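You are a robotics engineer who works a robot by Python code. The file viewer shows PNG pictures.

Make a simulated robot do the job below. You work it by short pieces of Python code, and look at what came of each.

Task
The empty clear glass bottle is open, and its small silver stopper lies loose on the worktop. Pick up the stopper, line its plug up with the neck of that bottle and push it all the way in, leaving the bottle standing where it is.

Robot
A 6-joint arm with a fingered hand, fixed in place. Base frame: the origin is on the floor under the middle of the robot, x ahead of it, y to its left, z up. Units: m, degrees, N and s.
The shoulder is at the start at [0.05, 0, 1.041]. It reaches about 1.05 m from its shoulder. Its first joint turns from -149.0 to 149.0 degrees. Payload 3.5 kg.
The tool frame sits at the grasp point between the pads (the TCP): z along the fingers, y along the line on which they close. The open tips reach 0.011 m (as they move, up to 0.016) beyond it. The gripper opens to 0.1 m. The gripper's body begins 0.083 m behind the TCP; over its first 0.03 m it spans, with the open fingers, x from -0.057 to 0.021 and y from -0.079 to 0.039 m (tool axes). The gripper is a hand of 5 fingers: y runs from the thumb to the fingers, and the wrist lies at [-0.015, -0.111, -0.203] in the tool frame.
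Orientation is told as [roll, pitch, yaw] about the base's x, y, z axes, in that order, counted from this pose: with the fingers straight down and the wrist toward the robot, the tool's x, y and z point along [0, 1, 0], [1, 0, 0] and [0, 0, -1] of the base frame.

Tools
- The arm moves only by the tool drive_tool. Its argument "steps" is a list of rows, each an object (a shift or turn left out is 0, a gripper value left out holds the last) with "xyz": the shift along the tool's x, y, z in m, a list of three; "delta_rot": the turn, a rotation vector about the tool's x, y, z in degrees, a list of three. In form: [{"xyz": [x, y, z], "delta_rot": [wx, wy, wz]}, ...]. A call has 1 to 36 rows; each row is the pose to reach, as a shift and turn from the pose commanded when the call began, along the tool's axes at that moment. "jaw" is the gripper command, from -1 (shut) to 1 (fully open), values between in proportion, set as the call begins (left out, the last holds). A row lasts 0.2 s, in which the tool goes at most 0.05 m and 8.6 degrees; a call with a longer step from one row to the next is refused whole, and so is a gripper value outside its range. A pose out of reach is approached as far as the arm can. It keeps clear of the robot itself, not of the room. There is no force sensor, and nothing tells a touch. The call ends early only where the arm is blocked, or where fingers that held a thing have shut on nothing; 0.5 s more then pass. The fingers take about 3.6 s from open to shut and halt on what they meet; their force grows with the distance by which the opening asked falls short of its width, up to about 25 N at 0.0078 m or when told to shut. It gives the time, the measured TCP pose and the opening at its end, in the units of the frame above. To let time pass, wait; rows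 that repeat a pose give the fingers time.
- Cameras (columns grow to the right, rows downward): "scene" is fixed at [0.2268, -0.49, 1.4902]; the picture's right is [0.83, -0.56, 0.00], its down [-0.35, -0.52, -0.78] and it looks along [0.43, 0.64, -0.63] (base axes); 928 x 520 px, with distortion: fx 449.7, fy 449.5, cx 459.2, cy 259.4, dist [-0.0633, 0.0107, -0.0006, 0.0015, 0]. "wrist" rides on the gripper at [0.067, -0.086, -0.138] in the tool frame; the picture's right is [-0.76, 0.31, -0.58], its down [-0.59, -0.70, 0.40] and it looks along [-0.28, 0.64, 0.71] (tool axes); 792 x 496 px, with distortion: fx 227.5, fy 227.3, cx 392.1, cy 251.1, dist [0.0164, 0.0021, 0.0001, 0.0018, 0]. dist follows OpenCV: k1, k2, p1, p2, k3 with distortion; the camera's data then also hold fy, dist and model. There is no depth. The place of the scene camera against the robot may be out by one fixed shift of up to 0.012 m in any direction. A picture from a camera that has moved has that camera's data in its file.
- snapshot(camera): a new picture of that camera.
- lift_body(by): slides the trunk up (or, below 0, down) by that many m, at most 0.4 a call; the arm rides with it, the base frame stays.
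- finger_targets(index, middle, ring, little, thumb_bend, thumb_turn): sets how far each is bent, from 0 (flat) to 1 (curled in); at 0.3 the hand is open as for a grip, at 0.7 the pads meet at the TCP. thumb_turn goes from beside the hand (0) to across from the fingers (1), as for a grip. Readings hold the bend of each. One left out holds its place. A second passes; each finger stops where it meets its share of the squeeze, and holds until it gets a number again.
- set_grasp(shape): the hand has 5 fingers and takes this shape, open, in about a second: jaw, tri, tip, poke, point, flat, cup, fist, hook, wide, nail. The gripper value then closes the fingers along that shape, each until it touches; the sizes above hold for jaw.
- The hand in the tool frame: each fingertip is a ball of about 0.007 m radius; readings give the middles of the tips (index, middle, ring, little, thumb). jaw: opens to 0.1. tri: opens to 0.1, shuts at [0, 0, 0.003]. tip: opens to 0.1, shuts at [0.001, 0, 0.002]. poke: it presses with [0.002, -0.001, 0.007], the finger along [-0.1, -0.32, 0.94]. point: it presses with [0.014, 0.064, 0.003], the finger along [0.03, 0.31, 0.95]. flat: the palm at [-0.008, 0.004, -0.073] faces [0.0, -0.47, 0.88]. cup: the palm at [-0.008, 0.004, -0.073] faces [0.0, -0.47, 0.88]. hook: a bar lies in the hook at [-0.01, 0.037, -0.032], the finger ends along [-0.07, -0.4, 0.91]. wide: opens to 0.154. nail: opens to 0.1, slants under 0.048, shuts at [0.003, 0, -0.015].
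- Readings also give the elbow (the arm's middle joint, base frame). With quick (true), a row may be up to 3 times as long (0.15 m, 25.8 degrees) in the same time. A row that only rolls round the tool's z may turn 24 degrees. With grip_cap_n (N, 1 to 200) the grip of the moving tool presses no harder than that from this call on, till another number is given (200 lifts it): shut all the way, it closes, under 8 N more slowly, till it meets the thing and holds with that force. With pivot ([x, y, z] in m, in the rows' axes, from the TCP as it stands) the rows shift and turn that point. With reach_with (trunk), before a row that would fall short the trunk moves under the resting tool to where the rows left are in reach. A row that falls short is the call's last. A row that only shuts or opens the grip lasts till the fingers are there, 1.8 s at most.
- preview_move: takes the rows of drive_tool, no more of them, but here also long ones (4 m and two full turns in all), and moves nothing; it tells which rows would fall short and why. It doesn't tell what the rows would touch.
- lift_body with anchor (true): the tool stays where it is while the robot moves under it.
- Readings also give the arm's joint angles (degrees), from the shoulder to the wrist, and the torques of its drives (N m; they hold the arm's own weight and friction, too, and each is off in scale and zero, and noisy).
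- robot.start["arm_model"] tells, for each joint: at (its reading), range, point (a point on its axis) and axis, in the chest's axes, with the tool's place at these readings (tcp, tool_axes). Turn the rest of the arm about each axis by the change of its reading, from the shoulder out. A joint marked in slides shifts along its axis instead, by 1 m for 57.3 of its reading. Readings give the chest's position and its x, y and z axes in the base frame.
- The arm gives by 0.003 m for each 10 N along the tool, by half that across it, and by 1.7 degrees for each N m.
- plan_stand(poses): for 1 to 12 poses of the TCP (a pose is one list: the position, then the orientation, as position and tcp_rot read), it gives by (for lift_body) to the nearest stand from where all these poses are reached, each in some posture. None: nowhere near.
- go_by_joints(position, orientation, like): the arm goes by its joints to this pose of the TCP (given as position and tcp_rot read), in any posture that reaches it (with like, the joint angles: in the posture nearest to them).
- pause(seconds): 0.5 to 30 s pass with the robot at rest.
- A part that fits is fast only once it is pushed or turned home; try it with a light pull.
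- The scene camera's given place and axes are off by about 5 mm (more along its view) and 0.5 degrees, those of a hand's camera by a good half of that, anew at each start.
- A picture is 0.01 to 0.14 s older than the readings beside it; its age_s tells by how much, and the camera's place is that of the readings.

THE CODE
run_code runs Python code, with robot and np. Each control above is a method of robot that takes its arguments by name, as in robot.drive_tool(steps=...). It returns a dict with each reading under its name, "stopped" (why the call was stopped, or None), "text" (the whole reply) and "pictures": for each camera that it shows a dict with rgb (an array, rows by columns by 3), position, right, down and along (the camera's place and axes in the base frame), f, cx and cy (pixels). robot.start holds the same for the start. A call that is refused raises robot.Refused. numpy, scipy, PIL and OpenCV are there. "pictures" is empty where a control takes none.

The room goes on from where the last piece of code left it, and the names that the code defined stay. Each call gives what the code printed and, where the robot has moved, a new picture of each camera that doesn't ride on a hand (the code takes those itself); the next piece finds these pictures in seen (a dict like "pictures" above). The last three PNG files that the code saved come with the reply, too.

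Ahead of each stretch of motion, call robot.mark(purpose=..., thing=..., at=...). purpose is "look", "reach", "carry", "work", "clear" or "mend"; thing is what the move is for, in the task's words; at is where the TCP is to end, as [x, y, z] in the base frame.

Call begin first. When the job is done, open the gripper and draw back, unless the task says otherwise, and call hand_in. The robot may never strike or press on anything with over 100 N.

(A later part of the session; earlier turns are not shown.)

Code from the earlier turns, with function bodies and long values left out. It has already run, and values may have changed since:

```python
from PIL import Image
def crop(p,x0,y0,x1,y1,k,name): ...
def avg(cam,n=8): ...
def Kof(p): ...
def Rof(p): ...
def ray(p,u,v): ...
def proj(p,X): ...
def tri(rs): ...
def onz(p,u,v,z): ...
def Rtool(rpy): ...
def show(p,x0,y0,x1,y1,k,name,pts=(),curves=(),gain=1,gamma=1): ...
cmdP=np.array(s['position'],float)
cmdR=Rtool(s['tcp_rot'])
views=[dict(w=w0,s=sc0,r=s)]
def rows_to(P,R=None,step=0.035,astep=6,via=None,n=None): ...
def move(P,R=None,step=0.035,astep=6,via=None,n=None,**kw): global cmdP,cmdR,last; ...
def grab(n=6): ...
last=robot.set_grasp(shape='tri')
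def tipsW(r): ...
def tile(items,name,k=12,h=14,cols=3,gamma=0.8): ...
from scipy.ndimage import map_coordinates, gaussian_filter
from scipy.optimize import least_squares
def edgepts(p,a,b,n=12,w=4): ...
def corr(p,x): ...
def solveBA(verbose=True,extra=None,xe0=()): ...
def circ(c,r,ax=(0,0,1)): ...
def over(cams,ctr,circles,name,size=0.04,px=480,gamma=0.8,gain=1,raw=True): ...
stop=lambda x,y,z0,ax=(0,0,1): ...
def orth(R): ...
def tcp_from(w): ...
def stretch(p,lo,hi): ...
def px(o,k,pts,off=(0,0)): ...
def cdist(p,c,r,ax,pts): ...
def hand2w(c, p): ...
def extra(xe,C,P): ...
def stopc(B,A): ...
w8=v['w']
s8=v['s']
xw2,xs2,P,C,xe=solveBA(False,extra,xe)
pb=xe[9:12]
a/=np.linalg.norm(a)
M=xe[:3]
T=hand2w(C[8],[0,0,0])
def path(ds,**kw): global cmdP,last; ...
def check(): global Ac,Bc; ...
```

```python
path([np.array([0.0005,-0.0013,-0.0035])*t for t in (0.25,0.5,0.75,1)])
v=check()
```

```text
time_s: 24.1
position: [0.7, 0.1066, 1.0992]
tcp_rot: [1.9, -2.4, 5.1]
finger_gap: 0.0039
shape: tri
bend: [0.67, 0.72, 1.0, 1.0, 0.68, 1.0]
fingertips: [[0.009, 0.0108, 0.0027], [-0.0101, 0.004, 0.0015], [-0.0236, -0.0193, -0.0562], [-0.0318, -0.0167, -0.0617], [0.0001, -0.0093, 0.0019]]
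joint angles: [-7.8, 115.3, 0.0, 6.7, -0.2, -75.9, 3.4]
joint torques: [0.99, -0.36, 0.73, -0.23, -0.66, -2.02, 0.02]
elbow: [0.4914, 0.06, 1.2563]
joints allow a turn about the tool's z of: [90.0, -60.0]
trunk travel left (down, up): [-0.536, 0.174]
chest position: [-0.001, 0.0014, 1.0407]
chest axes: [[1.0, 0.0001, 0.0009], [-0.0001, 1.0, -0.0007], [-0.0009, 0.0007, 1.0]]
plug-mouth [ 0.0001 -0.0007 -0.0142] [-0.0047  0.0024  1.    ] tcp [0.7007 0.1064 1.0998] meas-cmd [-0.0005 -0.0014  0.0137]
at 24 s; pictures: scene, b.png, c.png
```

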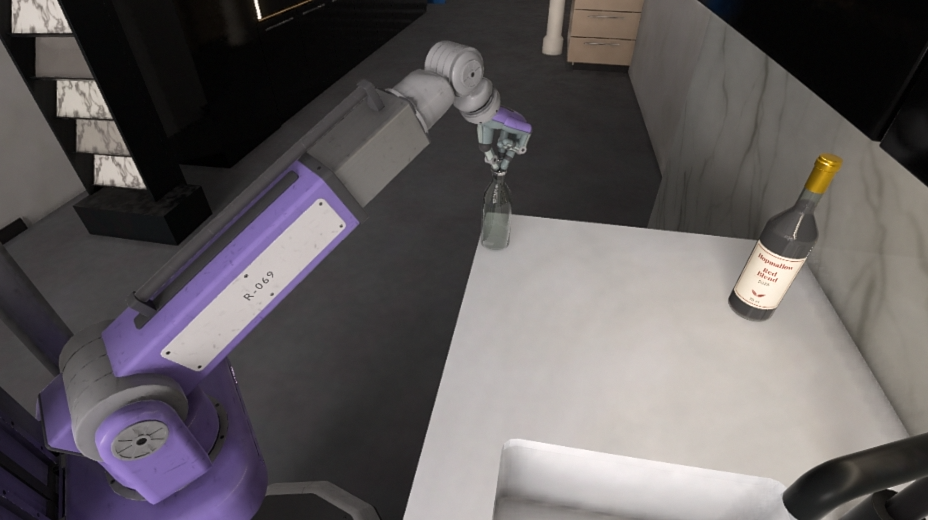

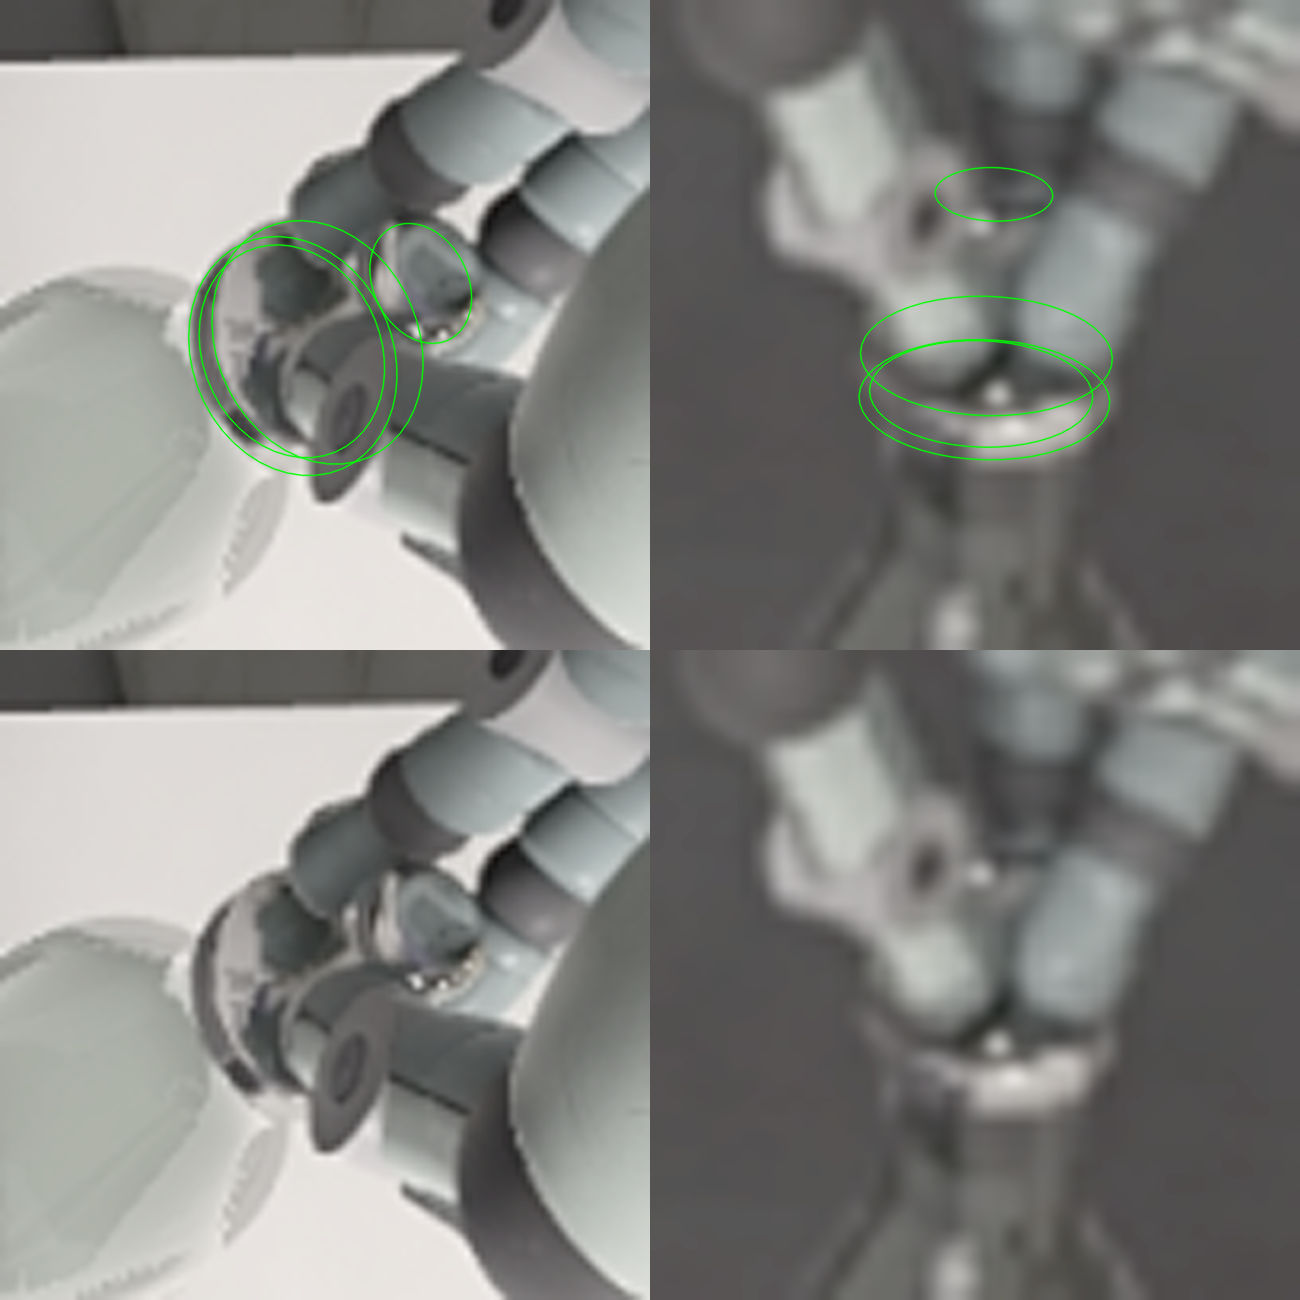

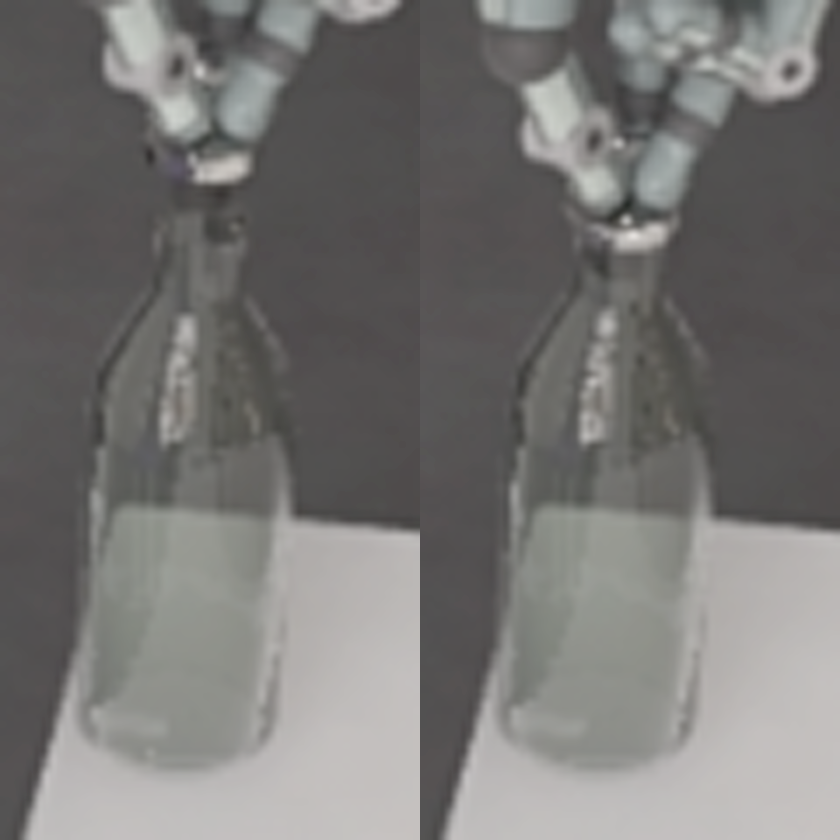

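```python
robot.mark(purpose='work',thing='small silver stopper',at=[0.7005,0.1068,1.102])
path([np.array([-0.0003,0.0007,0.0145])*t for t in (0.2,0.4,0.6,0.75,0.85,0.93,1)])
v=check()
def shift(pa,pb_,box):
    x0,y0,x1,y1=box
    A_=gaussian_filter(pa['rgb'].astype(float).mean(2),0.8);B_=gaussian_filter(pb_['rgb'].astype(float).mean(2),0.8)
    yy,xx=np.mgrid[y0:y1,x0:x1]
    f=lambda q:(q[2]*map_coordinates(B_[y0-10:y1+10,x0-10:x1+10],[yy-y0+10+q[1],xx-x0+10+q[0]],order=3)+q[3]-A_[y0:y1,x0:x1]).ravel()
    return least_squares(f,[0.01,0.01,1,0],diff_step=1e-3).x[:2]
for vv in views[8:]: print(shift(s8,vv['s'],(485,240,512,255)),shift(s8,vv['s'],(480,184,516,205)))
```

```text
time_s: 26.0
position: [0.7018, 0.1077, 1.1011]
tcp_rot: [1.8, -2.0, 5.0]
finger_gap: 0.0029
shape: tri
bend: [0.67, 0.72, 1.0, 1.0, 0.69, 1.0]
fingertips: [[0.0087, 0.0113, 0.0026], [-0.0101, 0.0024, 0.0023], [-0.0236, -0.0193, -0.0562], [-0.0318, -0.0167, -0.0617], [0.0011, -0.009, 0.0026]]
joint angles: [-7.9, 115.6, 0.0, 6.8, -0.3, -76.5, 3.5]
joint torques: [0.49, 18.34, 0.66, 12.43, -0.13, 1.22, 0.33]
elbow: [0.4922, 0.0622, 1.2568]
joints allow a turn about the tool's z of: [90.0, -60.0]
trunk travel left (down, up): [-0.536, 0.174]
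chest position: [0.002, 0.0004, 1.0419]
chest axes: [[1.0, 0.0, -0.0009], [0.0, 1.0, -0.0009], [0.0009, 0.0009, 1.0]]
plug-mouth [ 0.0006  0.0005 -0.0126] [0.0016 0.0034 1.    ] tcp [0.7014 0.1076 1.1013] meas-cmd [ 0.0005 -0.001   0.0007]
[ 0. -0.] [-0.  0.]
[-0.0105  0.001 ] [0.0003 0.0011]
[-0.0095  0.0235] [ 0.0431 -0.1578]
[-0.0378  0.0167] [-0.2436 -0.1242]
[-0.1083  0.058 ] [-0.0446 -0.0351]
[ 0.2888 -1.0998] [ 0.2724 -1.3406]
at 26 s; pictures: scene, b.png, c.png
```

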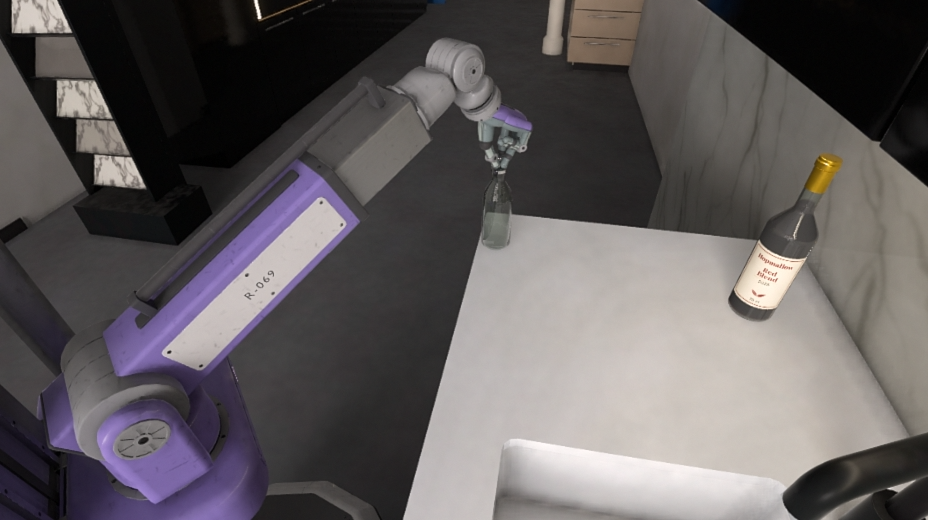

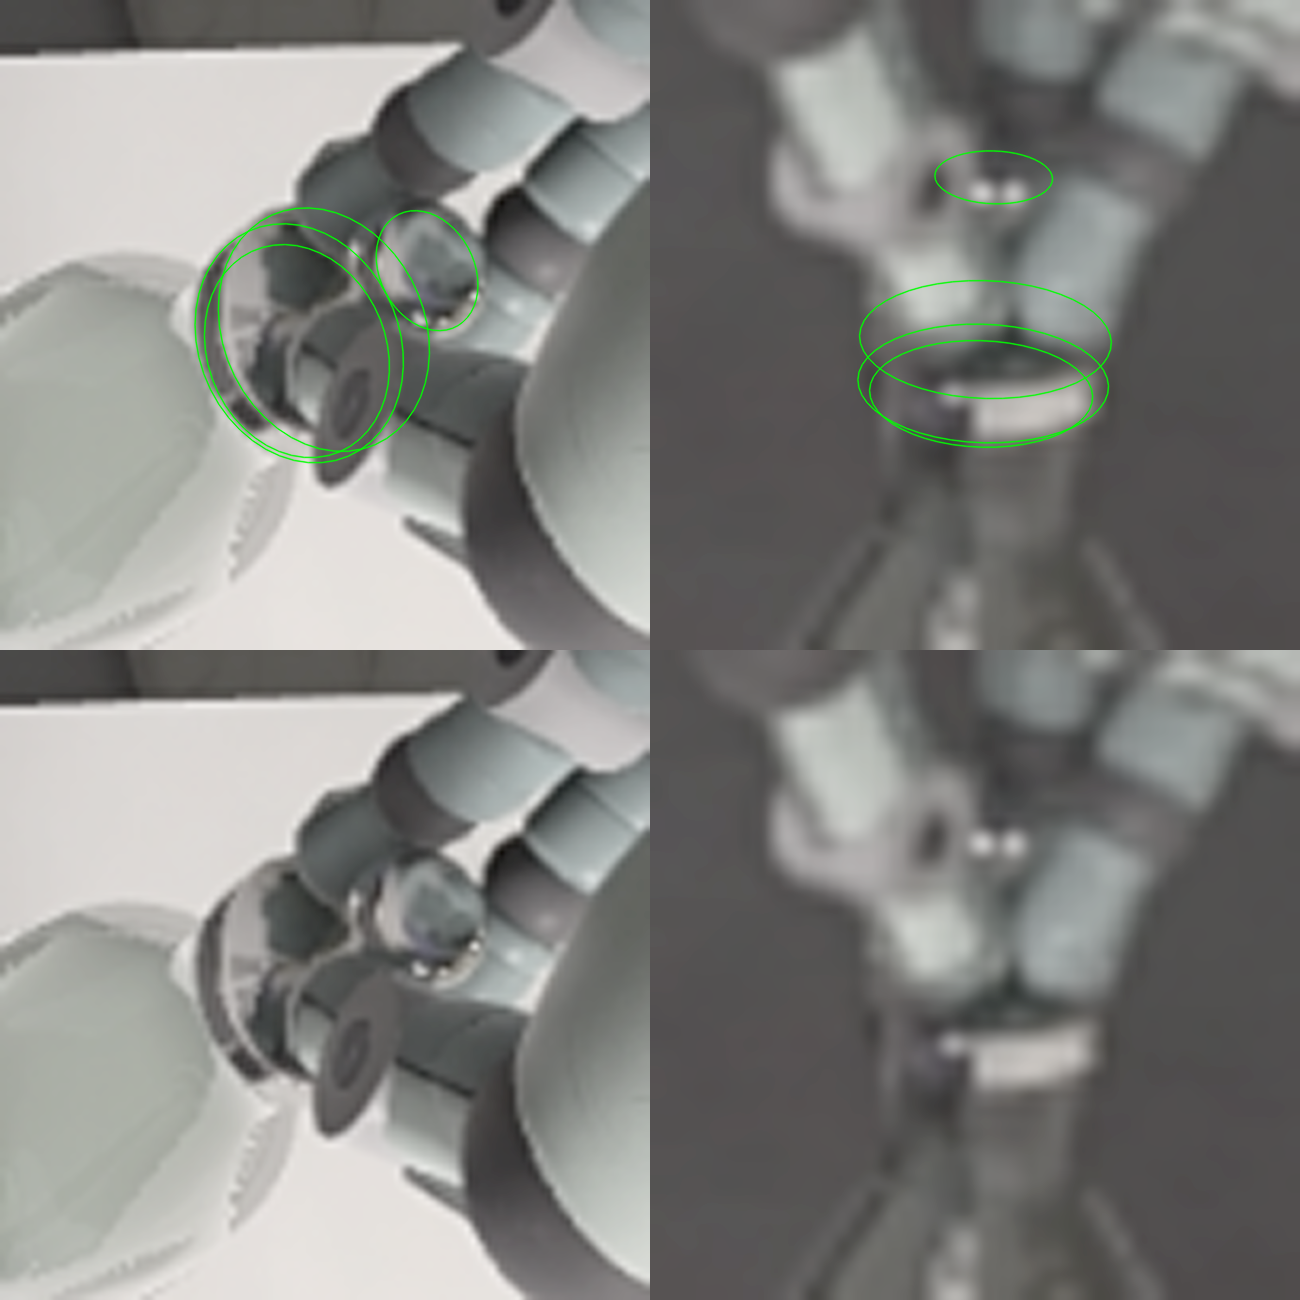

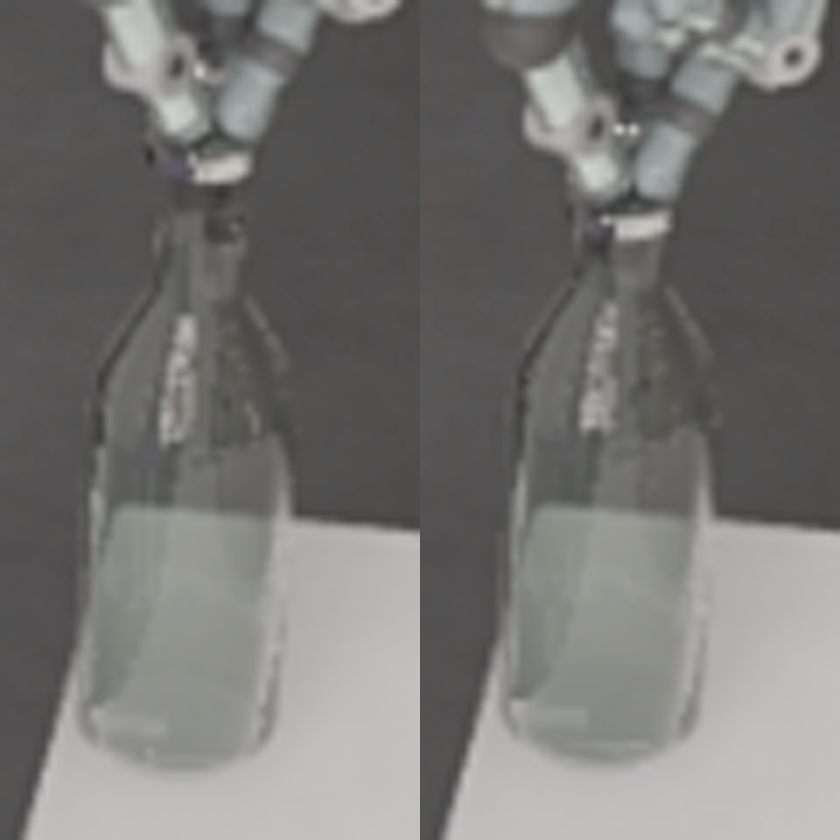

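```python
path([np.array([-0.0002,-0.0002,-0.0042])*t for t in (0.35,0.7,1)])
v=check()
print(shift(s8,v['s'],(485,240,512,255)),shift(s8,v['s'],(480,184,516,205)))
```

```text
time_s: 27.1
position: [0.6996, 0.1075, 1.1006]
tcp_rot: [1.9, -2.2, 5.0]
finger_gap: 0.0029
shape: tri
bend: [0.67, 0.72, 1.0, 1.0, 0.69, 1.0]
fingertips: [[0.0087, 0.0113, 0.0026], [-0.0101, 0.0024, 0.0023], [-0.0236, -0.0193, -0.0562], [-0.0318, -0.0167, -0.0617], [0.0014, -0.0084, 0.0013]]
joint angles: [-7.9, 115.4, 0.0, 6.7, -0.3, -76.3, 3.5]
joint torques: [-0.27, 15.07, 0.75, 9.61, -0.09, 0.44, 0.32]
elbow: [0.4946, 0.0612, 1.2556]
joints allow a turn about the tool's z of: [90.0, -60.0]
trunk travel left (down, up): [-0.536, 0.174]
chest position: [0.0017, 0.0003, 1.042]
chest axes: [[1.0, 0.0, -0.0005], [0.0, 1.0, -0.0008], [0.0005, 0.0008, 1.0]]
plug-mouth [-0.0004 -0.0005 -0.0152] [0.0025 0.0049 1.    ] tcp [0.7005 0.1067 1.0987] meas-cmd [-0.0002 -0.0017  0.0023]
[ 0.7874 -0.0516] [ 0.1401 -0.1574]
at 27 s; pictures: scene, b.png, c.png
```

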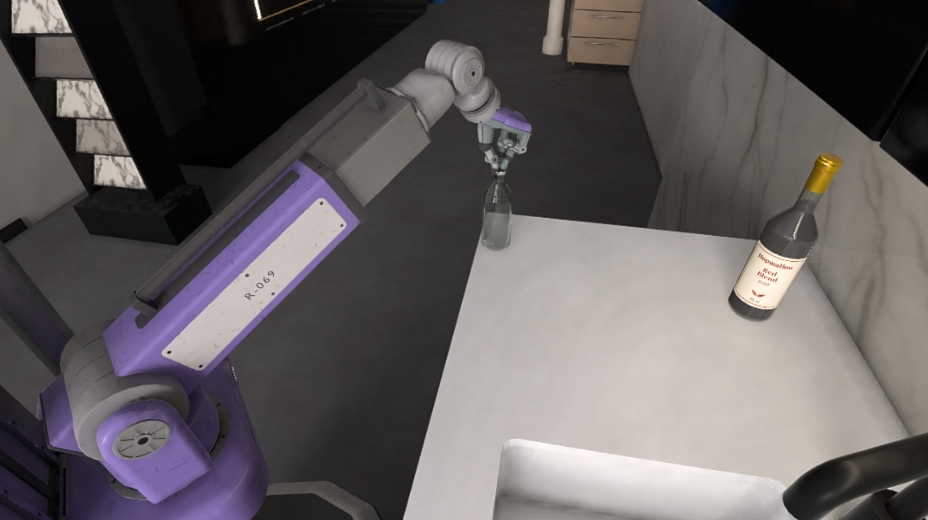

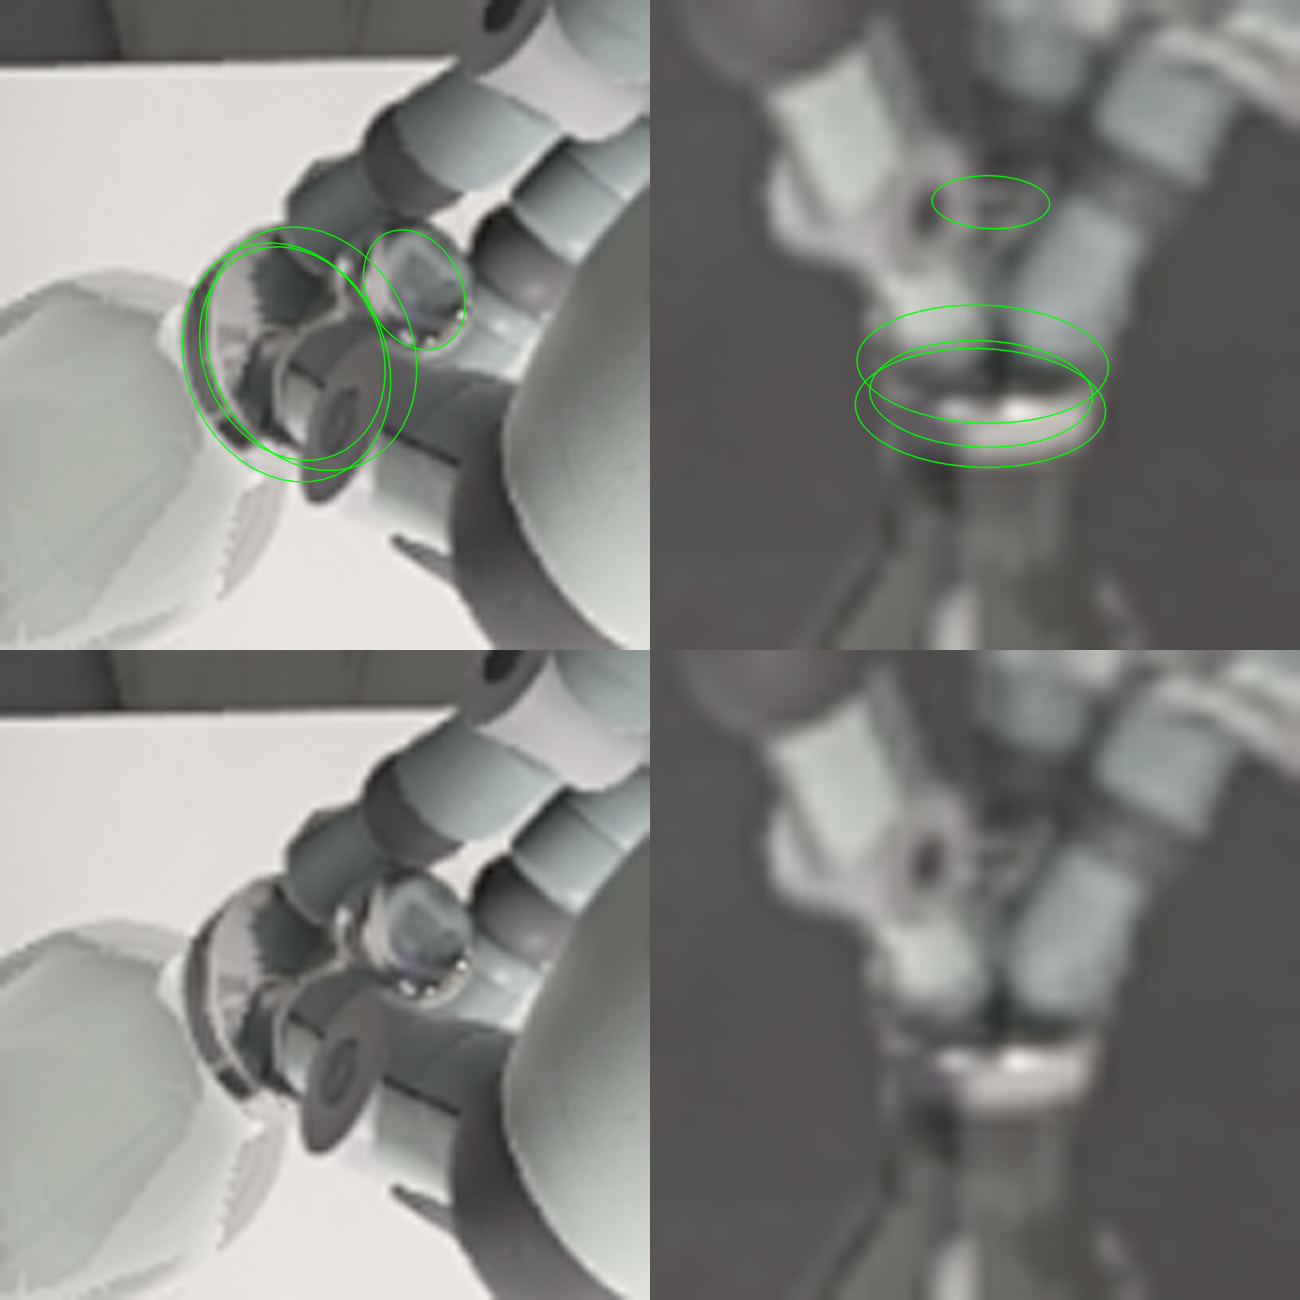

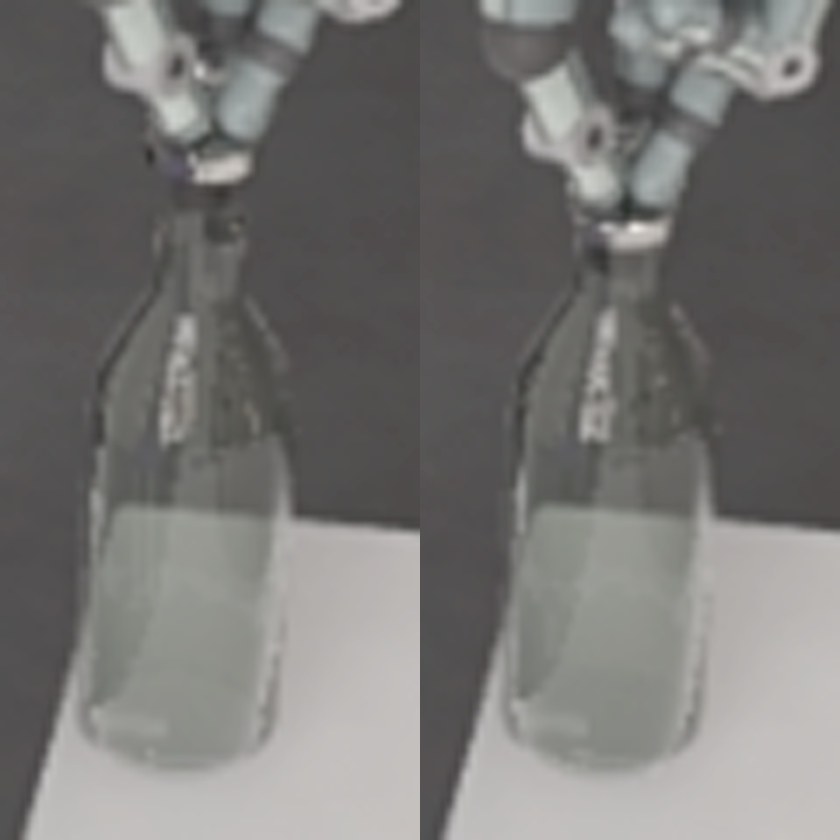

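```python
end=cmdP+[-0.07,-0.03,0.09]
robot.mark(purpose='clear',thing='small silver stopper',at=end.round(3).tolist())
move(cmdP,n=1,jaw=-0.15)
ft=np.array(last['fingertips'])
if min(ft[0,1],ft[1,1],-ft[4,1])>0.021:
    move(end,via=cmdP+[0,0,0.08],n=9,jaw=1)
v=grab(10); c=corr(v['w'],xw2)
Image.fromarray(v['w']['rgb']).save('a.png')
Bs=M+[0.0013,-0.001,-xe[7]]
over([c,dict(C['s'],rgb=v['s']['rgb'])],M+[0,0,0.005],stopc(Bs,np.array([0,0,1.]))[1:],'b.png',size=0.04,px=650,gamma=0.7)
print(shift(s8,v['s'],(485,240,512,255)),shift(s8,v['s'],(480,184,516,205)))
```

```text
time_s: 28.9
position: [0.7003, 0.1069, 1.0975]
tcp_rot: [2.0, -2.0, 5.0]
finger_gap: 0.0432
shape: tri
bend: [0.53, 0.53, 0.94, 0.96, 0.54, 1.0]
fingertips: [[0.0089, 0.0278, 0.0039], [-0.0088, 0.0289, 0.004], [-0.0229, -0.0173, -0.0407], [-0.0327, -0.0163, -0.05], [0.0003, -0.0297, 0.0029]]
joint angles: [-7.9, 115.3, 0.0, 6.7, -0.3, -76.2, 3.5]
joint torques: [0.24, 17.12, 0.81, 11.36, -0.21, 0.98, 0.34]
elbow: [0.4939, 0.062, 1.2533]
joints allow a turn about the tool's z of: [90.0, -60.0]
trunk travel left (down, up): [-0.536, 0.174]
chest position: [0.0019, 0.0004, 1.0419]
chest axes: [[1.0, 0.0, -0.0007], [0.0, 1.0, -0.0009], [0.0007, 0.0009, 1.0]]
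time_s: 31.2
position: [0.6303, 0.0774, 1.1882]
tcp_rot: [2.0, -2.1, 5.0]
finger_gap: 0.099
shape: tri
bend: [0.3, 0.3, 0.93, 0.96, 0.28, 0.98]
fingertips: [[0.0089, 0.0545, 0.0001], [-0.0083, 0.0572, 0.0039], [-0.0227, -0.0158, -0.0407], [-0.0333, -0.015, -0.0487], [-0.002, -0.0582, 0.0032]]
joint angles: [-5.5, 126.6, 0.0, 5.7, 1.3, -87.4, 1.5]
joint torques: [-0.25, 14.94, 0.72, 16.05, -0.23, 0.89, 0.37]
elbow: [0.4352, 0.0353, 1.3275]
joints allow a turn about the tool's z of: [80.0, -50.0]
trunk travel left (down, up): [-0.536, 0.174]
chest position: [0.0017, 0.0003, 1.0419]
chest axes: [[1.0, 0.0, -0.0006], [0.0, 1.0, -0.0008], [0.0006, 0.0008, 1.0]]
[0.8258 0.0203] [0.8151 0.051 ]
at 31 s; pictures: scene, a.png, b.png
```

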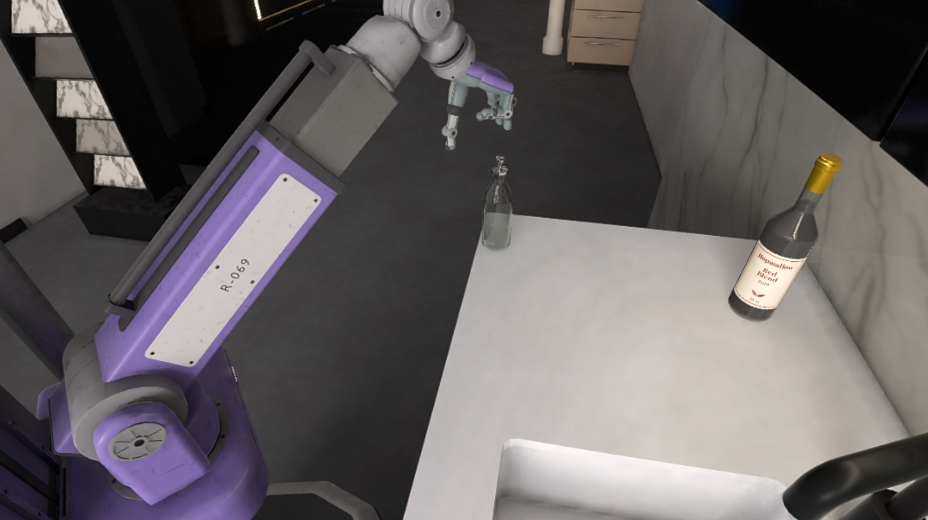

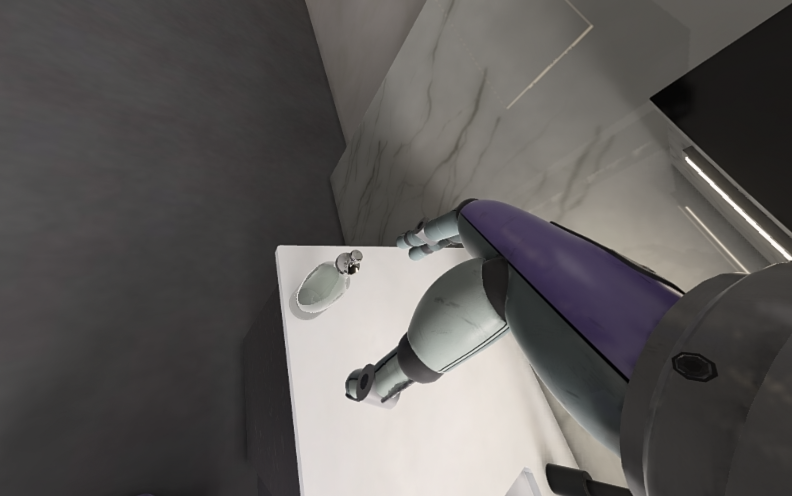

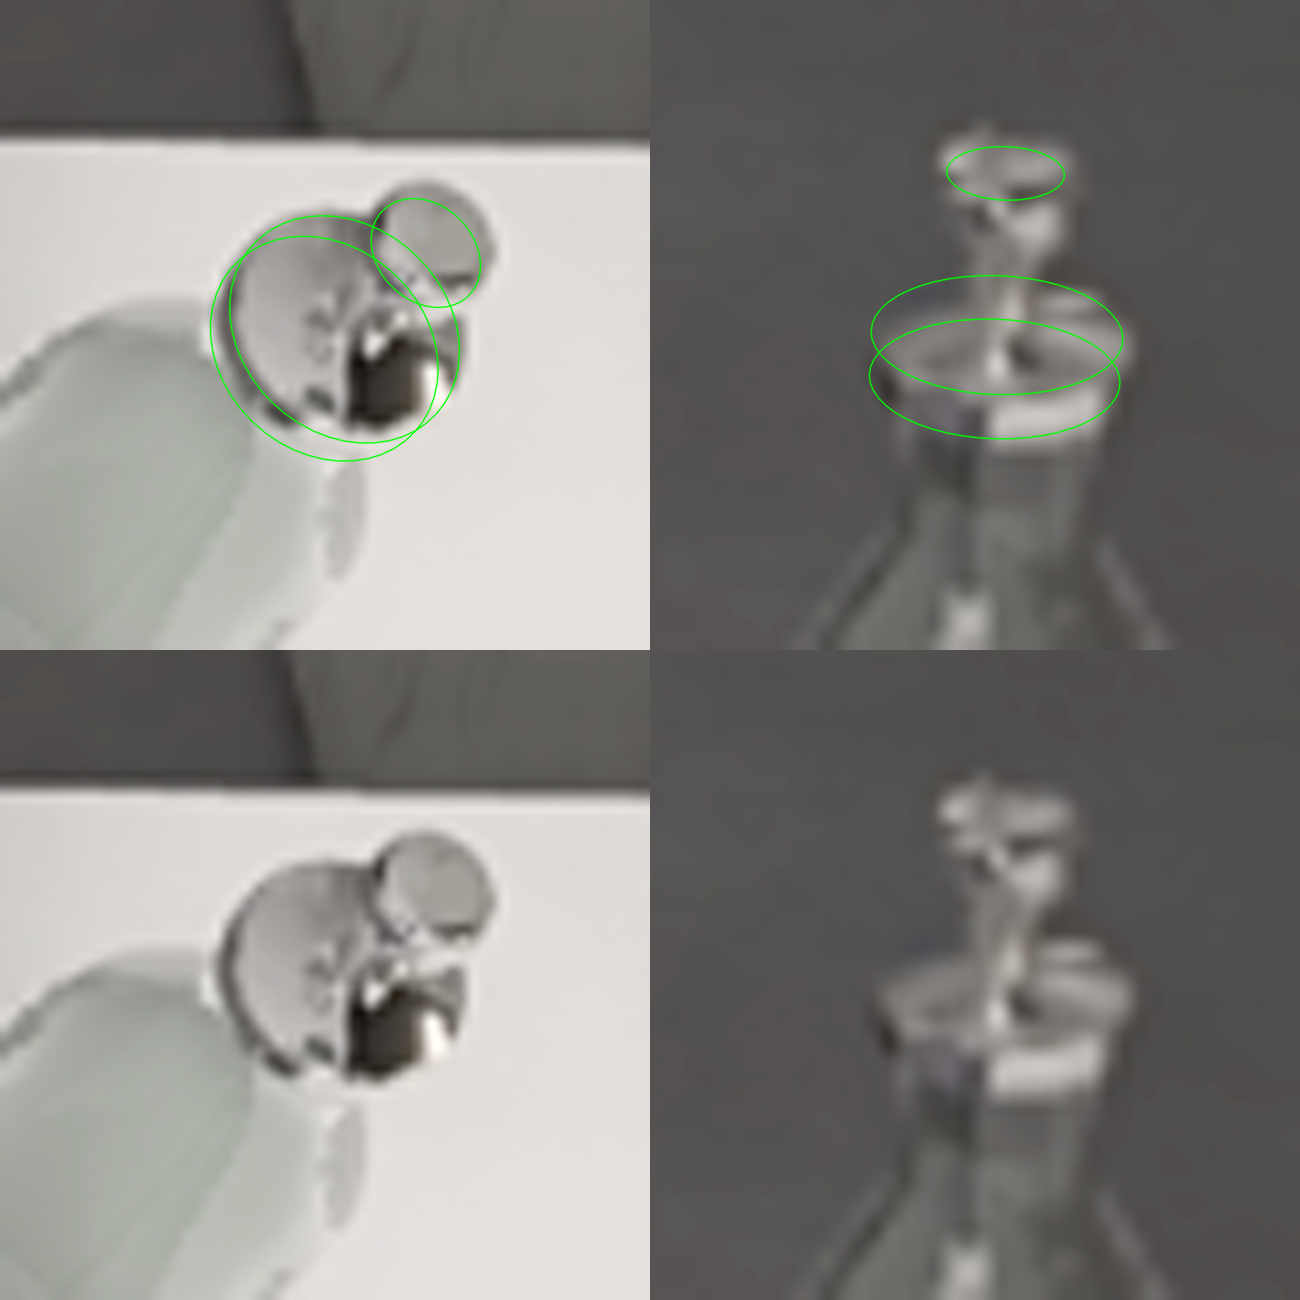

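Request:
hand_in()

```text
Handed in.
```

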